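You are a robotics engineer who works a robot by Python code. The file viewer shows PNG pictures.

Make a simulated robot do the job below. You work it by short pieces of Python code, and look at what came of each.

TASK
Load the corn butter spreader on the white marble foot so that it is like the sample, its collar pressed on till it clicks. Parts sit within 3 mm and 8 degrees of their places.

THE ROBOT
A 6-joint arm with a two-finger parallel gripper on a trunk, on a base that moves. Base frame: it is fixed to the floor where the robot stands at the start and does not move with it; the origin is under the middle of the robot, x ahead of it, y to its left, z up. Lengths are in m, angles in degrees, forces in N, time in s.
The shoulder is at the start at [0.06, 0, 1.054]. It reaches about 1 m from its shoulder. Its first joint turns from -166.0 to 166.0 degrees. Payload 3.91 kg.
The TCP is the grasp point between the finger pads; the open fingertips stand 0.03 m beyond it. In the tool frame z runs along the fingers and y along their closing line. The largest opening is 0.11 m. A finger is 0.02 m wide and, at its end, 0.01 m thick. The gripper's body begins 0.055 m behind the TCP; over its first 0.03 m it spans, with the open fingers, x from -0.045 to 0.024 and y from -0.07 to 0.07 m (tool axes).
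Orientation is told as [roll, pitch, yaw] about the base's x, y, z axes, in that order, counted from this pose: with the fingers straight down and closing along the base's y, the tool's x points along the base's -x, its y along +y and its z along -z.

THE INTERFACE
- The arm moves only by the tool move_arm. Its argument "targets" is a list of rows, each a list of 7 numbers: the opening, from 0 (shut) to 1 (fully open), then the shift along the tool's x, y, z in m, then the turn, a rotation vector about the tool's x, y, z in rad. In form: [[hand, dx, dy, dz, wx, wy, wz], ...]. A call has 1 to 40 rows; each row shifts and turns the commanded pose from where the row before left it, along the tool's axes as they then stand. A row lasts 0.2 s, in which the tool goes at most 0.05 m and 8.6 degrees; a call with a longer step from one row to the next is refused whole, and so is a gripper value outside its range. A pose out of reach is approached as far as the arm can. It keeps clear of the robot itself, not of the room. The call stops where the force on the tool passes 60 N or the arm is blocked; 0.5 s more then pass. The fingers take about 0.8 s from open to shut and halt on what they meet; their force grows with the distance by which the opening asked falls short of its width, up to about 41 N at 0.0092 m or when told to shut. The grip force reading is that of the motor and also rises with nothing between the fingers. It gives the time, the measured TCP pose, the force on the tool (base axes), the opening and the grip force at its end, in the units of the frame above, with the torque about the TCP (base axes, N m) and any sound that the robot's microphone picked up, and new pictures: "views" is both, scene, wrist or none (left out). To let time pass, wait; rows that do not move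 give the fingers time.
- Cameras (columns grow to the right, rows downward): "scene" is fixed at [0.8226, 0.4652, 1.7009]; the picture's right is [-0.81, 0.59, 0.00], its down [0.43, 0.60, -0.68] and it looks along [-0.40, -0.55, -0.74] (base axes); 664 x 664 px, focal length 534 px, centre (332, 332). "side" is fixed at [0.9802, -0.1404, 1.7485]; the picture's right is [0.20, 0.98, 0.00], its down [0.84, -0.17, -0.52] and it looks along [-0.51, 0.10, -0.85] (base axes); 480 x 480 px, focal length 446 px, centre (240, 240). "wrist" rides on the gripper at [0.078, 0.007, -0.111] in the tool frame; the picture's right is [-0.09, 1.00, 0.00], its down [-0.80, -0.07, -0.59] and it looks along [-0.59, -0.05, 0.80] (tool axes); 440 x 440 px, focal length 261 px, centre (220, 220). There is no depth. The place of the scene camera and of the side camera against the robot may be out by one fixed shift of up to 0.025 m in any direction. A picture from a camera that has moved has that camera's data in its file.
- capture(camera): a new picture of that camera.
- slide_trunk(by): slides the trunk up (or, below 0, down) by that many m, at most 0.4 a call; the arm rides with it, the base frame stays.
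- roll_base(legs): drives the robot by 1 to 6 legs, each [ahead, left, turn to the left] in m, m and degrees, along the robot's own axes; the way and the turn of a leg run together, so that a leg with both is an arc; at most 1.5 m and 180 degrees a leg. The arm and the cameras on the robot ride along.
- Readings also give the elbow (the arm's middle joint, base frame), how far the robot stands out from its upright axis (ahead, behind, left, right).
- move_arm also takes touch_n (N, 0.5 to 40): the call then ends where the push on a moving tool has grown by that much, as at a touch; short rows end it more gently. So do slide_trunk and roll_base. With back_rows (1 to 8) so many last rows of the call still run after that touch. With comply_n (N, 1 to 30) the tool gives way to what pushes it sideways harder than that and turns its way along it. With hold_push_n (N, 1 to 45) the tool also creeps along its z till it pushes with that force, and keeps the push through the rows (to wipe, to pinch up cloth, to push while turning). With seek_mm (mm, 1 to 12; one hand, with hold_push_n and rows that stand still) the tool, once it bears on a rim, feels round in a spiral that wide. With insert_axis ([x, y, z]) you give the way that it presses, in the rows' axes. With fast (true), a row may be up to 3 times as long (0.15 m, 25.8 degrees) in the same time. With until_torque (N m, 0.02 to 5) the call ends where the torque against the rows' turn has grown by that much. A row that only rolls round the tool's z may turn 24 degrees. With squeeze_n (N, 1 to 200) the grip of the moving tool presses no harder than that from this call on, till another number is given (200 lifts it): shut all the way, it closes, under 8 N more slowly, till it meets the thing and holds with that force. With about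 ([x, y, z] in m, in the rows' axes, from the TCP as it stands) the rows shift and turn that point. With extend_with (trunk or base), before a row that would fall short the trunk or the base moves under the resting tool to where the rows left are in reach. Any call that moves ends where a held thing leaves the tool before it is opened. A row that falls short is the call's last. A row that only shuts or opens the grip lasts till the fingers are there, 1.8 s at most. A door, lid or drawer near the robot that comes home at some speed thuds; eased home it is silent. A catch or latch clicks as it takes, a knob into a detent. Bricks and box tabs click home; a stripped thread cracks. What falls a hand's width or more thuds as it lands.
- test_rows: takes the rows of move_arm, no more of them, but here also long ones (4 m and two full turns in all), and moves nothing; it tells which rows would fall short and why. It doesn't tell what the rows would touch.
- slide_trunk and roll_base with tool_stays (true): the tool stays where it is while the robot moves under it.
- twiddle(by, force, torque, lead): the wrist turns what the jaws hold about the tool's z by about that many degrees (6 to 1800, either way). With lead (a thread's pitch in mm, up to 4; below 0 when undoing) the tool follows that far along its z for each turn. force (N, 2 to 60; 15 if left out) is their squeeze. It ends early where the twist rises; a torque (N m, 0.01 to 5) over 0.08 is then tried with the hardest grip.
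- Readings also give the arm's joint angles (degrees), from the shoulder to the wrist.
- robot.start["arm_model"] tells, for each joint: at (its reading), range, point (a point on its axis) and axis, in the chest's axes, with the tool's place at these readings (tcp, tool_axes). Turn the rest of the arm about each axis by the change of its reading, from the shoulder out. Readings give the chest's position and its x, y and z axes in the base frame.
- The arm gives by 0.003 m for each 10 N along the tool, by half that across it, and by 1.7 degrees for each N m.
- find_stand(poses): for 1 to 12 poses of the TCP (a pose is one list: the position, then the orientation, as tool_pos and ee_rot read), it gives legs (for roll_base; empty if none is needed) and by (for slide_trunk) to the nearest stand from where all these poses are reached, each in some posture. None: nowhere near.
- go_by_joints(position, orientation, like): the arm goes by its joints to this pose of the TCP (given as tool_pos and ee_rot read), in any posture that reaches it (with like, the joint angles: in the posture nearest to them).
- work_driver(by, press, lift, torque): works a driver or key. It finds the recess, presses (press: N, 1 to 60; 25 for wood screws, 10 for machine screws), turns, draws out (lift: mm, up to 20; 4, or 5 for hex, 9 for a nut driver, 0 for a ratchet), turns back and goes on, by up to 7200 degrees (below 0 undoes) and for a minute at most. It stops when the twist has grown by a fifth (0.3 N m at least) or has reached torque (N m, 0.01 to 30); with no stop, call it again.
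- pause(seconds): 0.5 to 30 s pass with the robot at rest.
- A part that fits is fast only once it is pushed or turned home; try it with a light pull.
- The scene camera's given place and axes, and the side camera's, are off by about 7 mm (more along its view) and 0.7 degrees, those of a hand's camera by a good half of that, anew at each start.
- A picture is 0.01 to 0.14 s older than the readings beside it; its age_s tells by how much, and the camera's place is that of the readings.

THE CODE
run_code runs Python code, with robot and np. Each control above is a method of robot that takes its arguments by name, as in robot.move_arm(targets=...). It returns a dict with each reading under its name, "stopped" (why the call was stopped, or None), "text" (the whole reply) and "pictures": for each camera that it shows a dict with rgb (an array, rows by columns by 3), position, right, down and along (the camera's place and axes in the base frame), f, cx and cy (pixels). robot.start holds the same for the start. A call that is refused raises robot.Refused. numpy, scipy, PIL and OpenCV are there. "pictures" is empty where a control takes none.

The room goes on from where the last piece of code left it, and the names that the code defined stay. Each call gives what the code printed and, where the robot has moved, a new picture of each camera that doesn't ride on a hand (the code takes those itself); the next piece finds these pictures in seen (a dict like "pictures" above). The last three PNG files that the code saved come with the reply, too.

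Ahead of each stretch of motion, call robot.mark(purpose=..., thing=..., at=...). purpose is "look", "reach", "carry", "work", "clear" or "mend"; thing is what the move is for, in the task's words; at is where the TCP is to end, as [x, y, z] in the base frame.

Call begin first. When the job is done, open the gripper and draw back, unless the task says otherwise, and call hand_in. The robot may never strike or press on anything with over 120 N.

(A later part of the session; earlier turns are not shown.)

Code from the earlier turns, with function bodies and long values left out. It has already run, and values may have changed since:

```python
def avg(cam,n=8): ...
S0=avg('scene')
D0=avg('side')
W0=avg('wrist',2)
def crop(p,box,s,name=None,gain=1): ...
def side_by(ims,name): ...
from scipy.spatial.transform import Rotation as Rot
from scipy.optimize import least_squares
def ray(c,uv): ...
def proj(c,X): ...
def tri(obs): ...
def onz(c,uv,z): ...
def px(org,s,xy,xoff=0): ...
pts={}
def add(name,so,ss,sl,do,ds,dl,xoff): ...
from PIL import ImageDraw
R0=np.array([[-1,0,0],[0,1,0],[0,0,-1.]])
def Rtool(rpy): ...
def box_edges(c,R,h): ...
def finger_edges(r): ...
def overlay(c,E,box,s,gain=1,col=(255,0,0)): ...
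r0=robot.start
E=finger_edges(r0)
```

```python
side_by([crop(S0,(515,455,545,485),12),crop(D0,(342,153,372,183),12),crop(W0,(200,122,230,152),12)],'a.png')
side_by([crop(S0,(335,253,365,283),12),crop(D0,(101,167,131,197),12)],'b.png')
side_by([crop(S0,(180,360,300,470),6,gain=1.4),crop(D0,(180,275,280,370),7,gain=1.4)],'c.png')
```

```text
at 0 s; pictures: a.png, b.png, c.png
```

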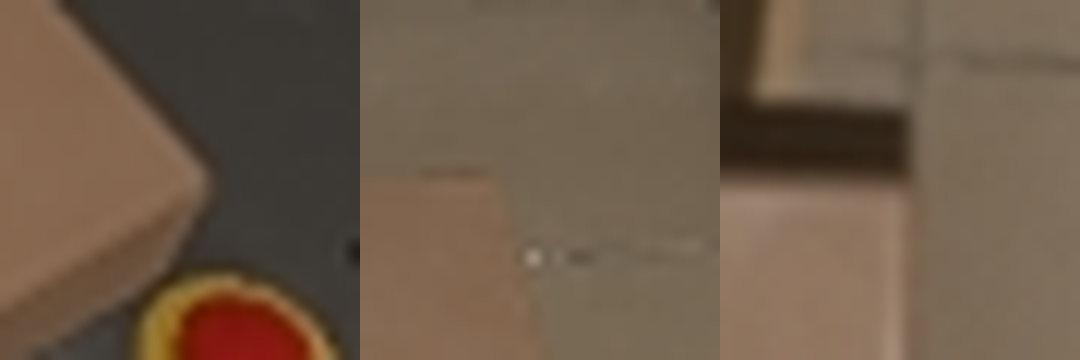

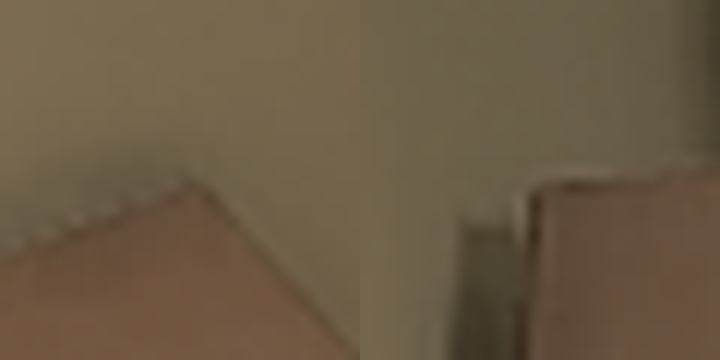

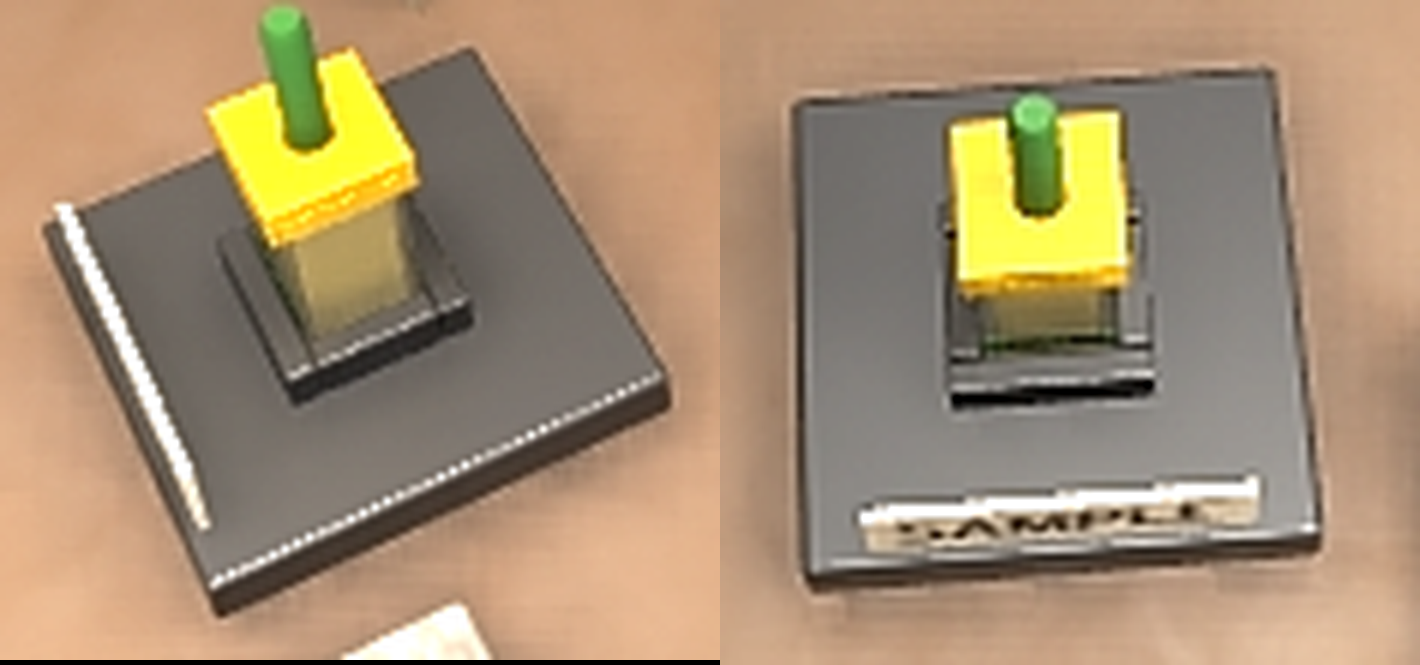

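```python
add('sfoot',(180,360),6,[(473,45),(668,374),(212,586),(42,226)],(180,275),7,[(793,103),(1272,68),(1322,529),(806,570)],720)
pts['table0']={'scene':px((515,455),12,(213,180)),'side':px((342,153),12,(497,175),360)}
pts['table1']={'scene':px((335,253),12,(196,177)),'side':px((101,167),12,(530,184),360)}
VIEW={'scene':('scene',S0,None),'side':('side',D0,None),'w0':('wrist',W0,r0)}
OBS=[]  # (view, pointfn, uv, sigma)
SG=np.array([[-1,-1],[-1,1],[1,1],[1,-1]])
def sq(name,i,z=None,side=None):
    def f(p):
        x,y,zz,yaw,s=p[name]
        if z is not None: zz=p[z][0] if isinstance(z,str) else z(p)
        if side is not None: s=p[side][0]
        c,sn=np.cos(yaw),np.sin(yaw);a,b=SG[i]*s/2
        return np.array([x+c*a-sn*b,y+sn*a+c*b,zz])
    return f
def fing(r,sy,sx,out=0):
    R=Rtool(r['ee_rot']);t=np.array(r['tool_pos']);w=r['gripper_width']
    return lambda p:t+R@np.array([sx*p['fing'][0],sy*(w/2+p['fing'][1]+out),p['fing'][2]])
PAR={'shift':np.zeros(3),'scene':np.zeros(6),'side':np.zeros(6),'wrist':np.zeros(6),'fing':np.array([.01,0,.03]),
 'sleeve':np.array([.544,-.23,.92,np.radians(39),.037]),'collar':np.array([.814,-.225,.855,np.radians(21),.047]),
 'sockin':np.array([.74,.078,.88,np.radians(-7),.04]),'butter':np.array([.39,-.014,.913,np.radians(14),.032]),
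 'pushplate':np.array([.296,-.13,.852,np.radians(6),.03]),'scollar':np.array([.631,-.1,.948,np.radians(-7),.047]),
 'marble':np.array([.74,.078,.862,np.radians(-7),.15]),'sfoot':np.array([.631,-.1,.862,np.radians(-7),.15]),
 'butterz':np.array([.853]),'pushz':np.array([.919]),'spushz':np.array([1.0]),'tablez':np.array([.845]),'tab':np.array([.25,.28,.25,-.3])}
PRI=[lambda p:p['shift']/.015]
for c in('scene','side'): PRI.append(lambda p,c=c:p[c]/np.array([.005]*3+[np.radians(.5)]*3))
PRI.append(lambda p:p['wrist']/np.array([.003]*3+[np.radians(.3)]*3))
PRI.append(lambda p:(p['fing']-[.01,0,.03])/np.array([.0007,.0005,.0007]))
PRI.append(lambda p:(p['sockin']-p['marble'])[[0,1,3]]/np.array([.0002,.0002,.002]))
PRI.append(lambda p:(p['scollar']-p['sfoot'])[[0,1,3]]/np.array([.0004,.0004,.01]))
for k,v in pts.items():
    n,i=k[:-1],int(k[-1]);sg=.35
    if n=='pushplate': f=sq(n,i+1)
    elif n in PAR: f=sq(n,i)
    elif n=='butterbot': f=sq('butter',2,'butterz')
    elif n=='pushtop': f=lambda p:np.r_[p['pushplate'][:2],p['pushz']]
    elif n=='spush': f=lambda p:np.r_[p['scollar'][:2],p['spushz']]
    elif n=='table': f=lambda p,i=i:np.r_[p['tab'][2*i:2*i+2],p['tablez']];sg=.5
    for c in v: OBS.append((c,f,v[c],sg,k))
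for i,xy in enumerate([(148,650),(343,580),(499,751),(313,813)]): OBS.append(('w0',sq('butter',i),px((5,180),12,xy),.4,f'butter{i}'))
for i,xy in [(1,(565,345)),(2,(690,490))]: OBS.append(('w0',sq('butter',i,'butterz'),px((5,180),12,xy),.5,f'butterb{i}'))
OBS.append(('w0',lambda p:np.r_[p['tab'][:2],p['tablez']],px((200,122),12,(912,183),720),.7,'tab'))
for sy,sx,xy in [(-1,1,(507,294)),(-1,-1,(543,395)),(1,1,(1261,234)),(1,-1,(1247,345))]: OBS.append(('w0',fing(r0,sy,sx),px((0,110),4,xy),.7,'fing'))
for sy,sx,xy in [(-1,-1,(110,453)),(1,-1,(599,801))]: OBS.append(('scene',fing(r0,sy,sx),px((560,280),7,xy),.7,'fing'))
for sy,sx,xy in [(-1,-1,(881,530)),(1,-1,(1220,485)),(1,1,(1198,445))]: OBS.append(('side',fing(r0,sy,sx),px((330,0),7,xy,728),.7,'fing'))
def corr(kind,c,r,p=None):
    p=p or PAR;e=p[kind];o=dict(c)
    if kind=='wrist':
        R=Rtool(r['ee_rot']);dp=R@e[:3];dR=Rot.from_rotvec(R@e[3:]).as_matrix()
    else: dp=e[:3]+p['shift'];dR=Rot.from_rotvec(e[3:]).as_matrix()
    o['position']=c['position']+dp
    for a in('right','down','along'):o[a]=dR@c[a]
    return o
def cam(v,p=None):
    p=p or PAR;o=corr(*VIEW[v],p)
    if 'j_'+v in p:
        e=p['j_'+v];o['position']=o['position']+e[:3];dR=Rot.from_rotvec(e[3:]).as_matrix()
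        for a in('right','down','along'):o[a]=dR@o[a]
    return o
def solve(show=True,thr=1.0):
    keys=list(PAR);ix=np.cumsum([0]+[len(PAR[k]) for k in keys])
    un=lambda x:{k:x[ix[i]:ix[i+1]] for i,k in enumerate(keys)}
    def res(x):
        p=un(x);C={v:cam(v,p) for v in VIEW}
        return np.concatenate([(proj(C[v],f(p))-uv)/s for v,f,uv,s,_ in OBS]+[np.atleast_1d(f(p)) for f in PRI])
    s=least_squares(res,np.concatenate([PAR[k] for k in keys]),x_scale=.001,loss='soft_l1',f_scale=2)
    PAR.update(un(s.x));sd=un(np.sqrt(np.diag(np.linalg.pinv(s.jac.T@s.jac))))
    print('cost',s.cost,len(s.fun))
    for k in keys:
        if show is True or k in show:
            v=PAR[k].copy();e=sd[k].copy()
            if len(v)==5:v[3]=np.degrees(v[3]);e[3]=np.degrees(e[3])
            if len(v)==6:v[3:]=np.degrees(v[3:]);e[3:]=np.degrees(e[3:])
            print(k,v,'+-',e)
    for v,f,uv,sg,n in OBS:
        e=proj(cam(v),f(PAR))-uv
        if np.linalg.norm(e)>thr:print('  res',v,n,e)
solve()
```

```text
cost 32.98590511933178 206
shift [-0.0074 -0.0184  0.0077] +- [0.0065 0.0048 0.0062]
scene [-0.0004 -0.0031  0.0002 -0.2626 -0.3315  0.1011] +- [0.0038 0.0045 0.0036 0.1562 0.1762 0.2202]
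side [-0.0004  0.0012  0.0006 -0.2475  0.046   0.1357] +- [0.0039 0.0043 0.0037 0.1658 0.1846 0.2124]
wrist [-0.0002 -0.0015  0.0033 -0.1734  0.0445 -0.1156] +- [0.0009 0.0006 0.0014 0.1774 0.2424 0.1756]
fing [0.0094 0.0005 0.0299] +- [0.0002 0.0004 0.0007]
sleeve [ 0.5422 -0.2501  0.9365 38.3726  0.0362] +- [0.0033 0.0044 0.0025 0.6772 0.0005]
collar [ 0.81   -0.2452  0.8736 21.2338  0.0468] +- [0.0052 0.0047 0.0032 0.4655 0.0005]
sockin [ 0.736   0.0548  0.8952 -6.6366  0.0394] +- [0.0043 0.0026 0.0027 0.2678 0.0004]
butter [ 0.3893 -0.0366  0.9276 13.6455  0.0311] +- [0.0019 0.0027 0.0022 0.6125 0.0004]
pushplate [ 0.296  -0.1528  0.8673  7.0693  0.0302] +- [0.0019 0.0037 0.0029 1.1752 0.0006]
scollar [ 0.6281 -0.1213  0.9641 -6.3792  0.047 ] +- [0.0037 0.0035 0.0023 0.4319 0.0005]
marble [ 0.7361  0.0548  0.878  -6.6596  0.1485] +- [0.0043 0.0026 0.0028 0.2465 0.0012]
sfoot [ 0.6281 -0.1213  0.8795 -6.6332  0.1473] +- [0.0037 0.0035 0.0027 0.2606 0.0012]
butterz [0.8689] +- [0.0027]
pushz [0.9343] +- [0.0025]
spushz [1.0168] +- [0.0022]
tablez [0.8591] +- [0.0028]
tab [ 0.2715  0.279   0.1989 -0.3357] +- [0.0013 0.0009 0.0029 0.0053]
  res w0 butterb2 [0.8385 0.8321]
at 0 s; pictures: none, as the robot has not moved
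```

```python
from scipy.spatial.transform import Slerp
last=robot.start
def rounded(P,rad):
    P=[np.array(p,float) for p in P];out=[P[0]]
    for i in range(1,len(P)-1):
        a,b,c=P[i-1],P[i],P[i+1];la=np.linalg.norm(b-a);lc=np.linalg.norm(c-b)
        r=rad[i-1] if hasattr(rad,'__len__') else rad
        ra=min(r,la*(1 if i==1 else .5));rc=min(r,lc*(1 if i==len(P)-2 else .5))
        s=b+(a-b)/la*ra;e=b+(c-b)/lc*rc
        for t in np.linspace(0,1,20): out.append((1-t)**2*s+2*t*(1-t)*b+t*t*e)
    out.append(P[-1]);return np.array(out)
def plan(wps,yaw,hand,step=.04,rad=.04,turn=(0,1),hand0=None,hs=(0,1),rp=(0,0),r=None,nmin=2):
    r=r or last;p0=np.array(r['tool_pos']);Ra=Rtool(r['ee_rot']);Rb=Rtool([rp[0],rp[1],yaw]) if yaw is not None else Ra
    C=rounded([p0]+list(wps),rad);L=np.r_[0,np.cumsum(np.linalg.norm(np.diff(C,axis=0),axis=1))]
    sl=Slerp([0,1],Rot.from_matrix([Ra,Rb]))
    for n in range(nmin,41):
        v=np.minimum(np.minimum(np.arange(n)+.8,n-np.arange(n)-.3),2.5);u=np.cumsum(v)/v.sum()
        ps=np.stack([np.interp(u*L[-1],L,C[:,k]) for k in range(3)],1)
        w=np.clip((u-turn[0])/(turn[1]-turn[0]),0,1);w=.5*w+.5*(3*w*w-2*w**3)
        Rs=sl(np.clip(w,0,1)).as_matrix()
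        h=np.full(n,hand) if hand0 is None else hand0+(hand-hand0)*np.clip((u-hs[0])/(hs[1]-hs[0]),0,1)
        rows=[];p=p0;R=Ra
        for q,Q,hh in zip(ps,Rs,h):
            rows.append([float(hh),*map(float,R.T@(q-p)),*map(float,Rot.from_matrix(R.T@Q).as_rotvec())]);p=q;R=Q
        A=np.array(rows)
        if np.linalg.norm(A[:,1:4],axis=1).max()<=step and np.linalg.norm(A[:,4:],axis=1).max()<=np.radians(7.5):return rows
    raise ValueError('too long')
def rep(r):
    print({k:r.get(k) for k in('stopped','clock','tool_pos','ee_rot','ft_force','moment','gripper_width','finger_force')})
    std=('clock','tool_pos','ee_rot','ft_force','moment','gripper_width','finger_force','joint angles','elbow','trunk travel','robot x','stands out','chest')
    for l in r['text'].splitlines():
        if not l.startswith(std):print('  >',l)
def mv(rows,**k):
    global last
    last=robot.move_arm(targets=rows,**k);rep(last);return last
def shot(name,n=4):
    W=avg('wrist',n);VIEW[name]=('wrist',W,last)
    PAR['j_'+name]=np.zeros(6);PRI.append(lambda p:p['j_'+name]/np.array([.0003]*3+[np.radians(.07)]*3))
    return W
for P_,y in [([.542,-.25,.935],38.4),([.736,.055,.96],-6.6),([.389,-.037,.945],13.6),([.296,-.153,.93],7),([.81,-.245,.89],21),([.736,.055,1.07],-6.6)]:
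    print(robot.find_stand(poses=[P_+[0,0,y]])['text'])
rows=plan([[.542,-.25,1.07],[.542,-.25,1.0]],38.4,.62,hand0=1,rad=.08,turn=(0,.9))
print(len(rows),robot.test_rows(targets=rows)['text'])
```

```text
legs: []
by: 0.0
legs: []
by: 0.0
legs: []
by: 0.0
legs: []
by: 0.0
legs: [[0.675, 0.375, 0.0]]
by: -0.1
legs: []
by: 0.0
20 every row is in reach
at 0 s; pictures: scene, side
```

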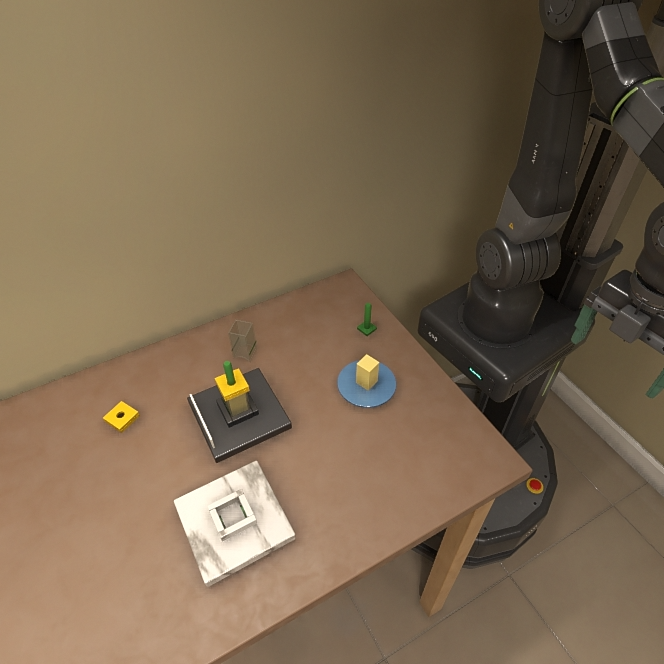

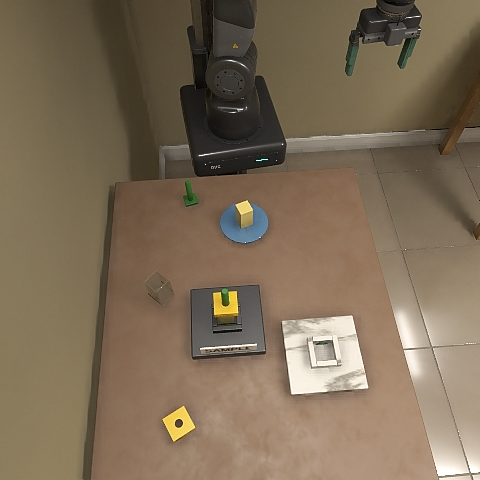

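```python
def test(P_,yaw,rp=(0,0),r=None):
    r=r or last;p0=np.array(r['tool_pos']);Ra=Rtool(r['ee_rot']);Rb=Rtool([*rp,yaw])
    return robot.test_rows(targets=[[1.0,*map(float,Ra.T@(np.array(P_)-p0)),*map(float,Rot.from_matrix(Ra.T@Rb).as_rotvec())]])['text']
for P_,y,rp in [([.81,-.245,.892],21,(0,0)),([.80,-.242,.892],21,(0,0)),([.79,-.239,.892],21,(0,0)),([.81,-.245,.95],21,(0,0)),([.78,-.245,.95],21,(0,0)),([.81,-.245,.892],21,(0,-6)),([.81,-.245,.95],21,(0,-8))]:
    print(P_,rp,test(P_,y,rp))
Sc,Dc=cam('scene'),cam('side')
print(tri([(Sc,(475,373)),(Dc,(262,160))]),tri([(Sc,(433,337)),(Dc,(215.5,167))]))
```

```text
[0.81, -0.245, 0.892] (0, 0) every row is in reach
[0.8, -0.242, 0.892] (0, 0) every row is in reach
[0.79, -0.239, 0.892] (0, 0) every row is in reach
[0.81, -0.245, 0.95] (0, 0) would fall short: row 1 (row 1: joint 3 at its end (1 is at the shoulder); short by 0.008 m and 0.0 degrees; the last pose is in reach with the trunk moved by 0.05 m; with extend_with the robot looks for a place from which the rows are in reach)
[0.78, -0.245, 0.95] (0, 0) every row is in reach
[0.81, -0.245, 0.892] (0, -6) every row is in reach
[0.81, -0.245, 0.95] (0, -8) every row is in reach
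(array([0.1748, 0.057 , 0.8308]), [array([-0.1,  0.1]), array([-0. , -0.1])]) (array([ 0.1717, -0.0714,  0.8268]), [array([ 0.1, -0.1]), array([0.1, 0.1])])
at 0 s; pictures: scene, side
```

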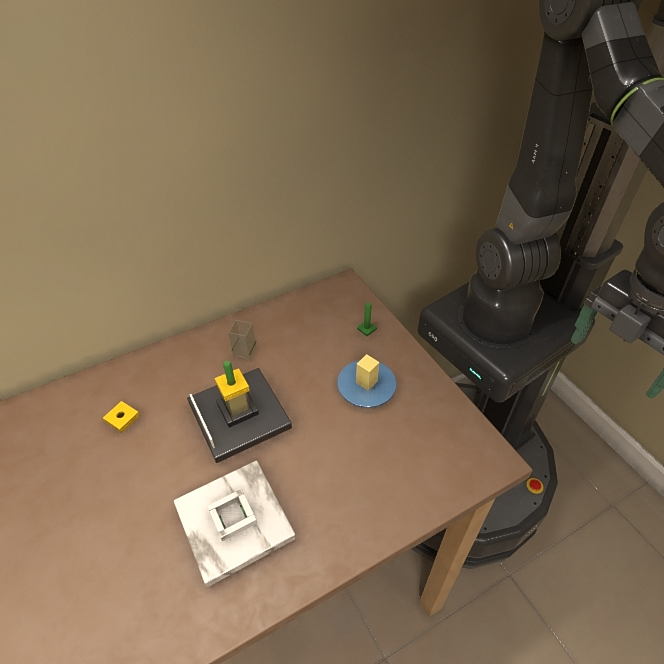

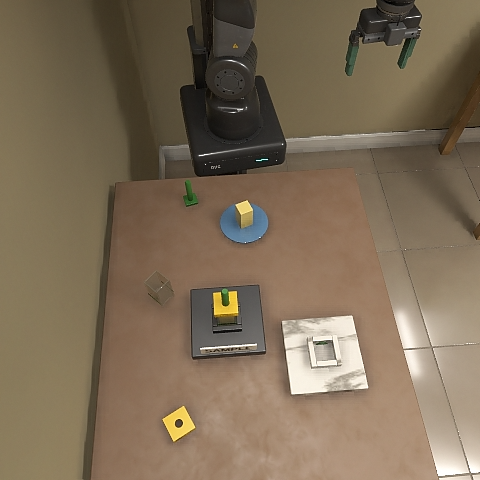

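```python
robot.mark(purpose='reach',thing='clear sleeve of the corn butter spreader',at=[.542,-.25,.935])
rows=plan([[.542,-.25,1.07],[.542,-.25,.99]],38.4,.62,hand0=1,rad=.07,turn=(0,.9))
mv(rows)
W1=shot('w1');S1=avg('scene',4);D1=avg('side',4);r1=last
def sq_edges(name,z0=None,side=None):
    p=dict(PAR)
    if side: v=p[name].copy();v[4]=side;p[name]=v
    T=[sq(name,i)(p) for i in range(4)];E=[(T[i],T[(i+1)%4]) for i in range(4)]
    if z0 is not None:
        B=[np.r_[t[:2],z0] for t in T];E+=[(B[i],B[(i+1)%4]) for i in range(4)]+list(zip(T,B))
    return E
def model(): return sq_edges('sleeve',PAR['tablez'][0])+sq_edges('scollar')+sq_edges('sfoot')+sq_edges('marble')+sq_edges('sockin')+sq_edges('collar')+sq_edges('butter',PAR['butterz'][0])+sq_edges('pushplate')
def vis(c,E): return [(a,b) for a,b in E if (a-c['position'])@c['along']>.02 and (b-c['position'])@c['along']>.02]
c=cam('w1');overlay(c,vis(c,model()+finger_edges(last)),(0,0,440,300),3,gain=1.2).save('a.png')
```

```text
{'stopped': None, 'clock': 5.2, 'tool_pos': [0.5416, -0.2506, 0.9914], 'ee_rot': [0.3, -0.1, 38.4], 'ft_force': [0.0, 0.4, -0.1], 'moment': [0.01, 0.02, -0.05], 'gripper_width': 0.0704, 'finger_force': 0.0}
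  > joints allow a turn about the tool's z of: [230.0, -110.0]
at 5 s; pictures: scene, side, a.png
```

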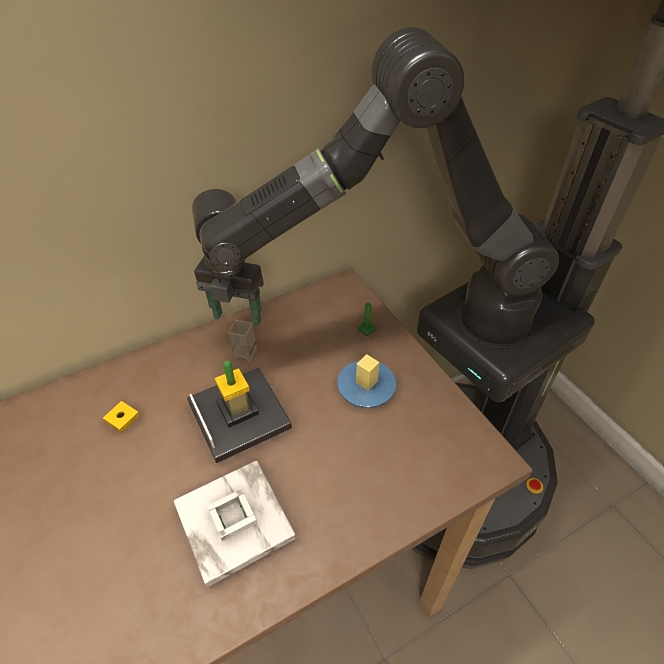

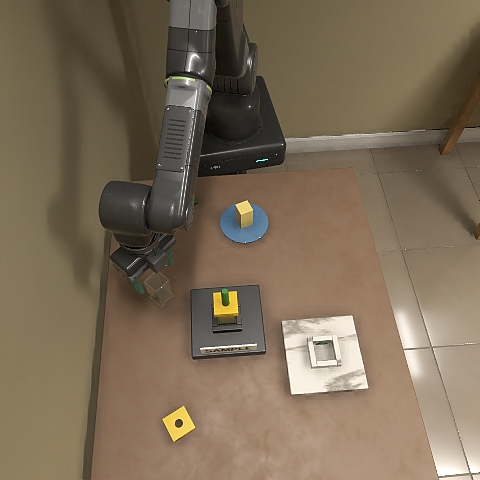

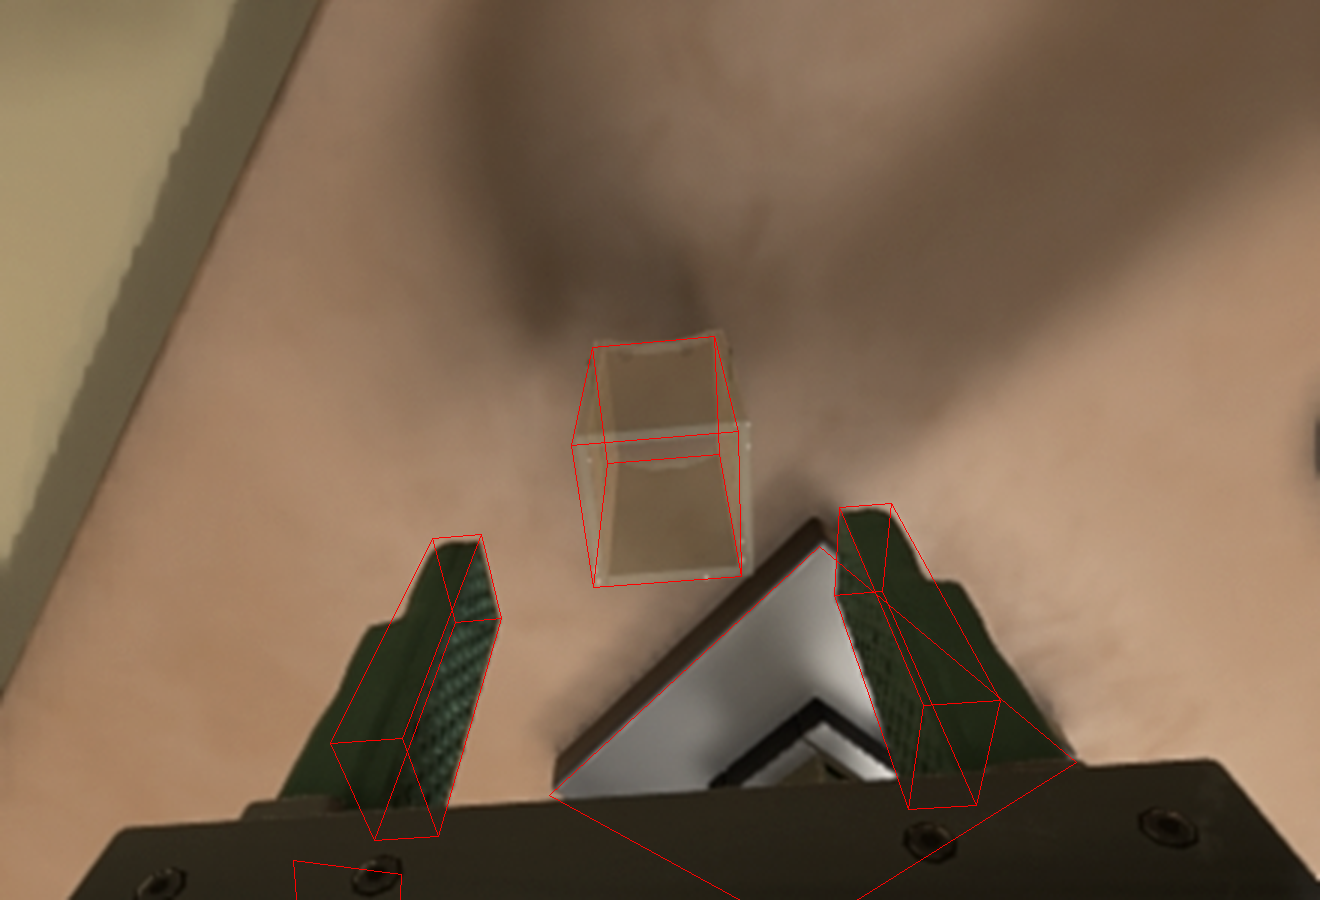

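```python
crop(W1,(180,100,290,205),11,'a.png',gain=1.6)
side_by([crop(S1,(198,285,273,335),10,gain=1.7),crop(D1,(115,240,190,305),10,gain=1.7)],'b.png')
crop(W1,(135,160,310,275),8,'c.png',gain=1.7)
print(last['text'])
```

```text
clock: 5.2
tool_pos: [0.5416, -0.2506, 0.9914]
ee_rot: [0.3, -0.1, 38.4]
ft_force: [0.0, 0.4, -0.1]
moment: [0.01, 0.02, -0.05]
gripper_width: 0.0704
finger_force: 0.0
joint angles: [20.7, 41.0, 0.0, 77.0, 0.3, 62.1, -59.3]
elbow: [0.2874, -0.088, 1.4109]
joints allow a turn about the tool's z of: [230.0, -110.0]
trunk travel left (down, up): [-0.469, 0.071]
robot x, y, heading: [0.0036, 0.0018, -0.2]
stands out: [0.619, 0.28, 0.28, 0.317]
chest position: [0.0008, -0.0001, 1.0534]
chest axes: [[1.0, 0.0, -0.0012], [0.0, 1.0, 0.0007], [0.0012, -0.0007, 1.0]]
at 5 s; pictures: a.png, b.png, c.png
```

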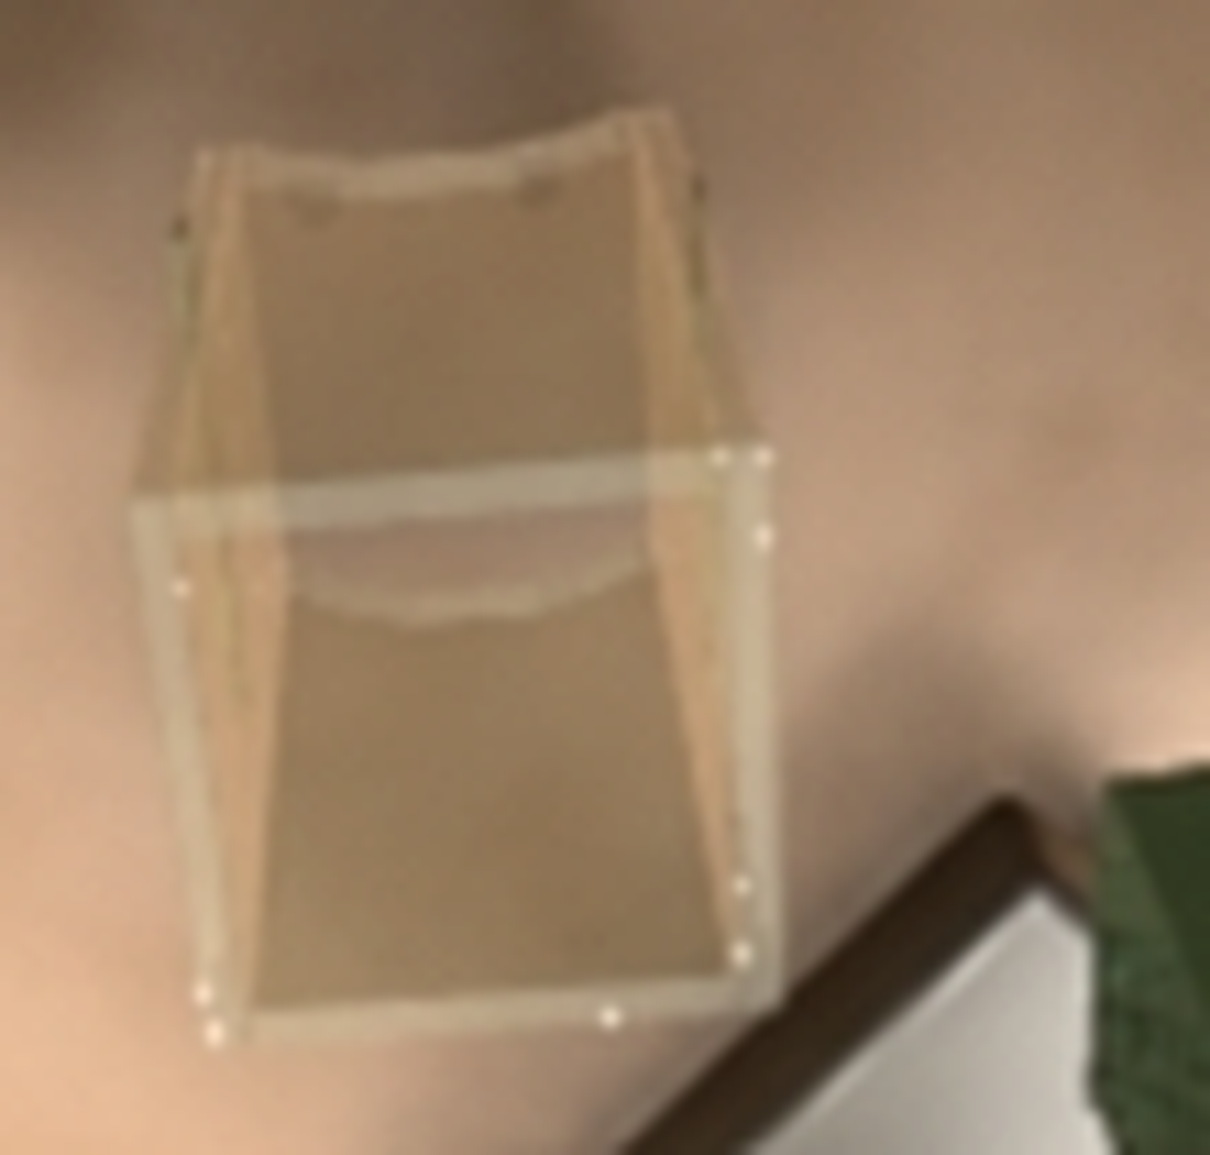

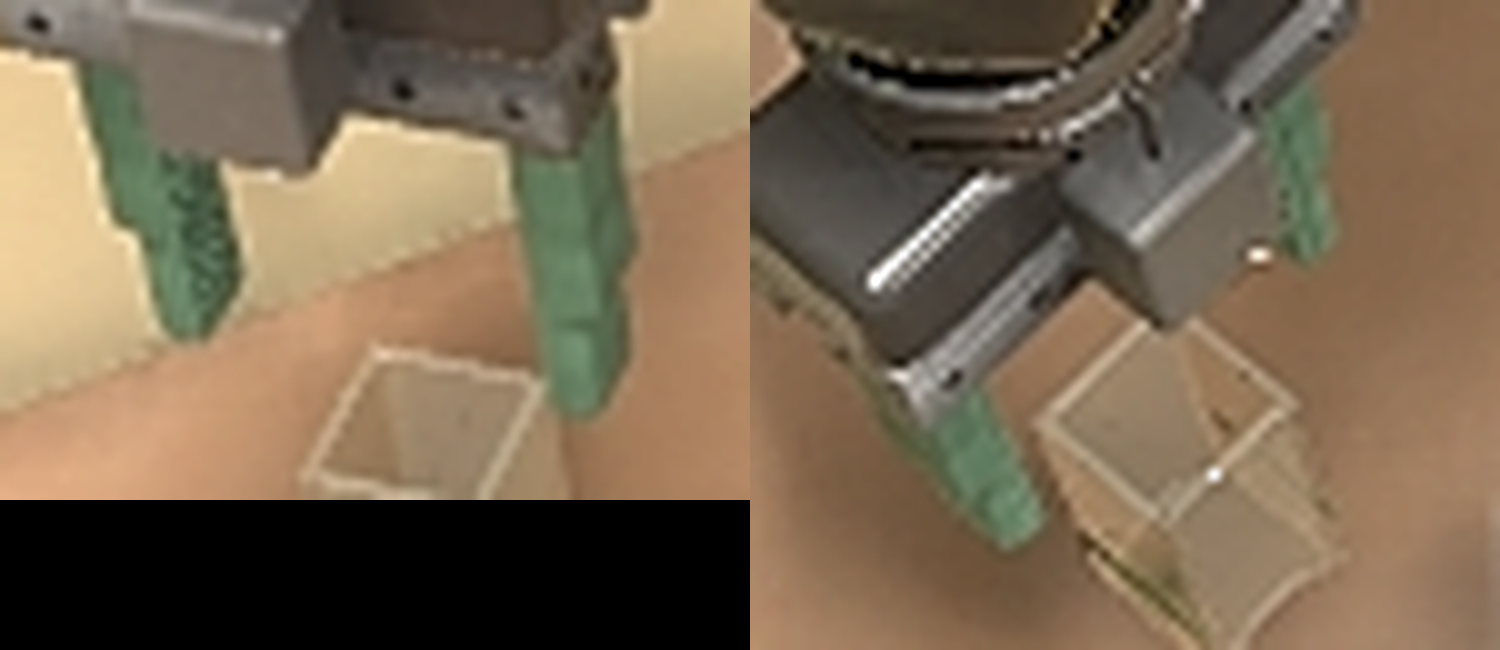

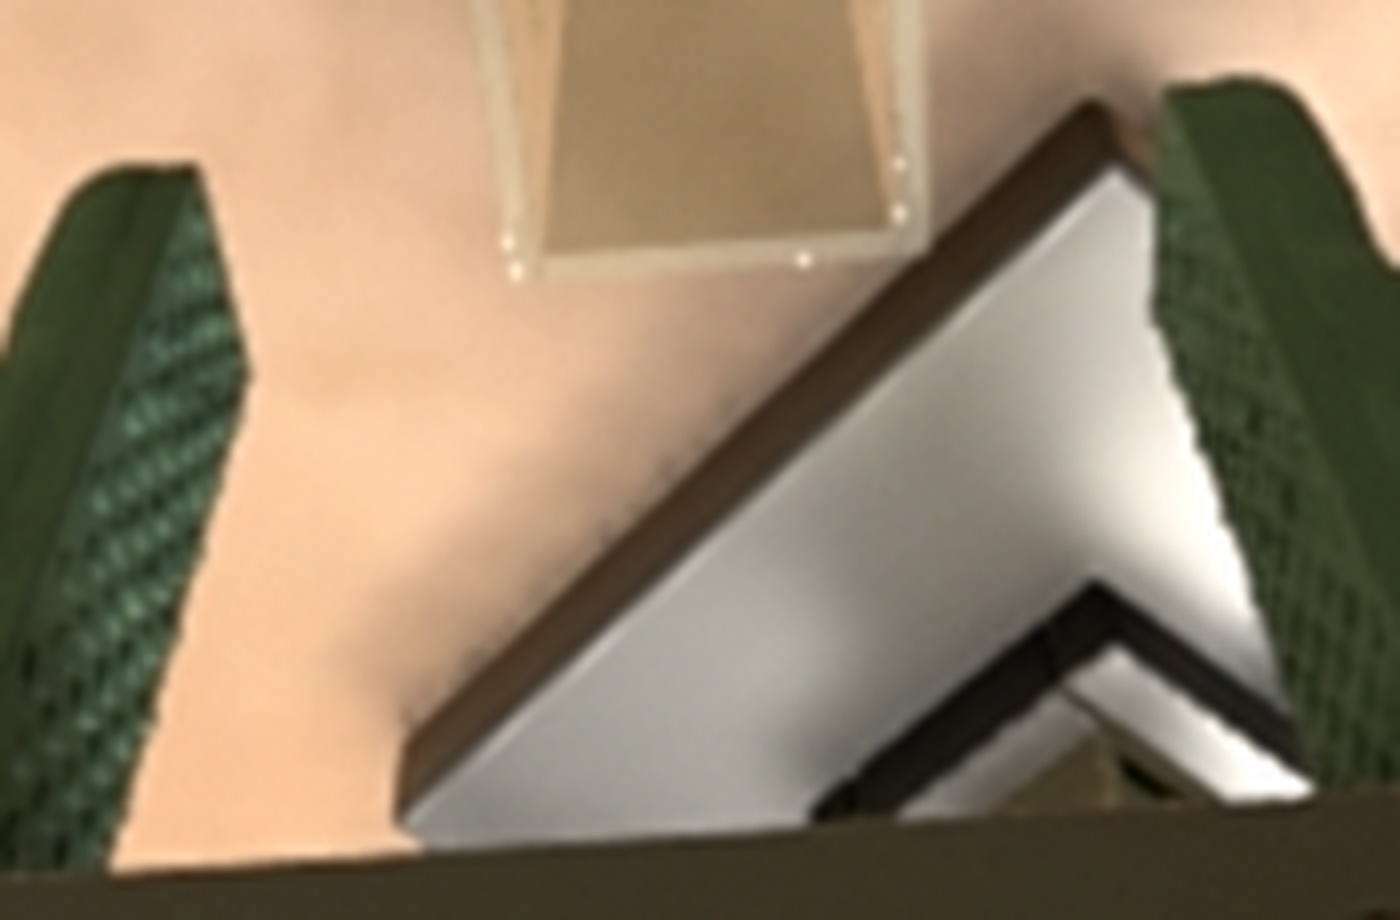

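```python
PAR['slv_fix']=np.array([.036]);PAR['slv_in']=np.array([.033])
OBS=[(v,sq('sleeve',int(n[-1]),side='slv_fix'),uv,s,n) if n.startswith('sleeve') else (v,f,uv,s,n) for v,f,uv,s,n in OBS]
def ob(v,f,org,s,xy,sg,n,xoff=0): OBS.append((v,f,px(org,s,xy,xoff),sg,n))
for i,xy in enumerate([(130,497),(772,441),(784,1003),(203,1050)]): ob('w1',sq('sleeve',i),(180,100),11,xy,.35,f'slv{i}')
for i,xy in enumerate([(176,537),(728,488),(742,974),(243,1013)]): ob('w1',sq('sleeve',i,side='slv_in'),(180,100),11,xy,.5,f'slvin{i}')
for i,xy in enumerate([(198,148),(668,107)]): ob('w1',sq('sleeve',i,'tablez'),(180,100),11,xy,.4,f'slvb{i}')
for i,a,b in [(0,(1117,160),(1096,93)),(3,(394,822),(402,742))]:
    ob('w1',sq('sfoot',i),(135,160),8,a,.5,f'sf{i}');ob('w1',sq('sfoot',i,'tablez'),(135,160),8,b,.6,f'sfb{i}')
for sy,sx,xy in [(-1,1,(197,162)),(-1,-1,(253,376)),(1,1,(1161,88)),(1,-1,(1149,305))]: ob('w1',fing(r1,sy,sx),(135,160),8,xy,.6,'fing')
for sy,sx,xy in [(-1,-1,(207,342)),(-1,1,(243,272)),(1,-1,(553,413))]: ob('scene',fing(r1,sy,sx),(198,285),10,xy,.6,'fing1')
for sy,sx,xy in [(-1,-1,(1046,522)),(1,-1,(1305,270))]: ob('side',fing(r1,sy,sx),(115,240),10,xy,.6,'fing1',750)
solve()
```

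```text
cost 41.78059954271501 258
shift [-0.009  -0.0212  0.0055] +- [0.004  0.0041 0.0038]
scene [ 0.0007 -0.0031  0.0004 -0.213  -0.2866 -0.0844] +- [0.0037 0.0039 0.0036 0.127  0.1568 0.1012]
side [-0.0016  0.001   0.0002 -0.15    0.0908 -0.0976] +- [0.0037 0.0038 0.0036 0.1433 0.1649 0.09  ]
wrist [ 0.0003 -0.0017  0.0032 -0.3012 -0.024   0.0039] +- [0.0006 0.0004 0.001  0.1067 0.1727 0.0967]
fing [0.0095 0.0006 0.0299] +- [0.0002 0.0002 0.0007]
sleeve [ 0.5395 -0.2496  0.9363 38.3226  0.038 ] +- [0.0003 0.0002 0.0009 0.2428 0.0003]
collar [ 0.8066 -0.2458  0.8728 21.0329  0.0467] +- [0.0006 0.0007 0.0014 0.4199 0.0003]
sockin [ 0.7338  0.0539  0.8947 -6.8289  0.0393] +- [0.0006 0.0006 0.0014 0.1826 0.0003]
butter [ 0.3879 -0.0359  0.9279 13.4522  0.031 ] +- [0.0006 0.0005 0.0011 0.5885 0.0003]
pushplate [ 0.2943 -0.1515  0.8675  6.9213  0.0301] +- [0.0009 0.0007 0.0015 1.1588 0.0005]
scollar [ 0.6255 -0.1216  0.9633 -6.5923  0.0469] +- [0.0004 0.0005 0.0011 0.3848 0.0004]
marble [ 0.7338  0.0539  0.8775 -6.8518  0.1482] +- [0.0006 0.0006 0.0014 0.1497 0.0004]
sfoot [ 0.6254 -0.1216  0.8786 -6.8967  0.147 ] +- [0.0004 0.0004 0.001  0.144  0.0004]
butterz [0.8693] +- [0.0013]
pushz [0.9343] +- [0.0015]
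spushz [1.0158] +- [0.0013]
tablez [0.8601] +- [0.0012]
tab [ 0.2715  0.2794  0.1975 -0.3331] +- [0.001  0.0008 0.0016 0.0014]
j_w1 [-0.0002 -0.0001 -0.0001  0.0109  0.0295  0.0159] +- [0.0003 0.0002 0.0003 0.0622 0.0622 0.0657]
slv_fix [0.0361] +- [0.0004]
slv_in [0.0328] +- [0.0003]
  res w0 butterb2 [0.7353 0.7535]
  res w0 fing [0.1538 1.2035]
at 5 s; pictures: none, as the robot has not moved
```

```python
robot.mark(purpose='reach',thing='clear sleeve of the corn butter spreader',at=[.5395,-.2496,.936])
mv(plan([[.5395,-.2496,.936]],38.3,.5,hand0=.62,step=.02))
mv([[0,0,0,0,0,0,0]],squeeze_n=18)
W2=shot('w2');r2=last
c=cam('w2');overlay(c,vis(c,model()+finger_edges(last)),(120,110,320,290),6,gain=1.5).save('a.png')
```

```text
{'stopped': None, 'clock': 6.7, 'tool_pos': [0.5407, -0.2507, 0.9376], 'ee_rot': [0.1, 0.2, 37.9], 'ft_force': [-0.5, -1.3, -1.1], 'moment': [-0.02, 0.0, 0.02], 'gripper_width': 0.0538, 'finger_force': 0.1}
  > joints allow a turn about the tool's z of: [230.0, -110.0]
{'stopped': None, 'clock': 8.2, 'tool_pos': [0.5408, -0.2504, 0.9375], 'ee_rot': [0.0, 0.2, 37.9], 'ft_force': [0.3, 0.8, -0.3], 'moment': [0.03, 0.0, 0.02], 'gripper_width': 0.0378, 'finger_force': 16.4}
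  > mean force: [0.07, -0.12, 0.05]
  > joints allow a turn about the tool's z of: [230.0, -110.0]
at 8 s; pictures: scene, side, a.png
```

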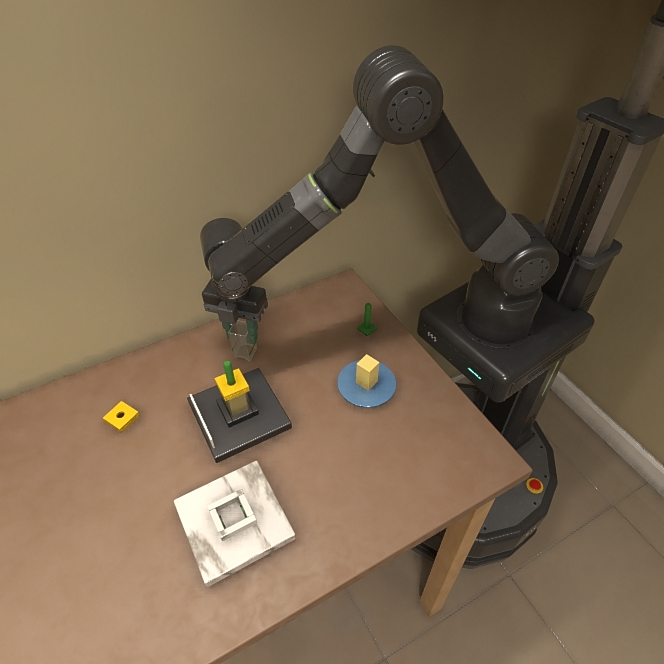

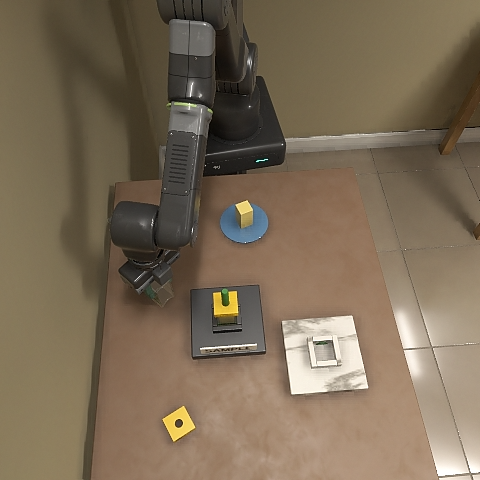

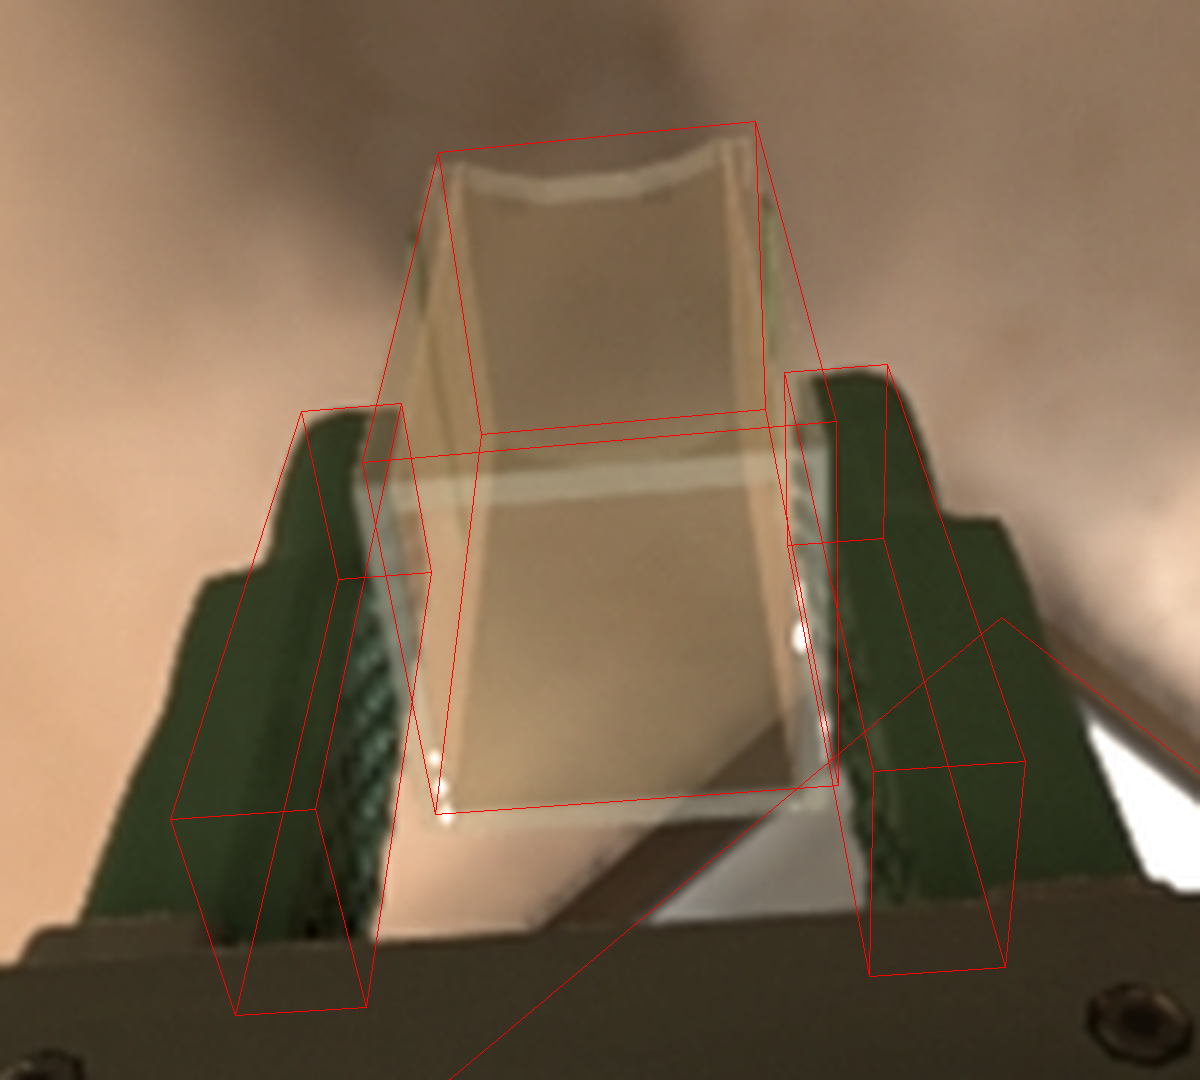

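```python
crop(W2,(170,125,280,270),9,'a.png',gain=1.6)
c=cam('w2');overlay(c,vis(c,model()),(220,150,440,290),6,gain=1.3).save('b.png')
for n in('w0','w1','w2'):
    _,W,r=VIEW[n];R=Rtool(r['ee_rot'])
    print(R.T@(W['position']-r['tool_pos']),R.T@W['right'],R.T@W['along'])
```

```text
[ 0.0796  0.0074 -0.1126] [-0.089   0.9959 -0.0007] [-0.5914 -0.0523  0.8046]
[ 0.0792  0.0071 -0.1131] [-0.0845  0.9964  0.0002] [-0.592  -0.0503  0.8043]
[ 0.079   0.0079 -0.1129] [-0.0862  0.9963  0.0012] [-0.5903 -0.052   0.8056]
at 8 s; pictures: a.png, b.png
```

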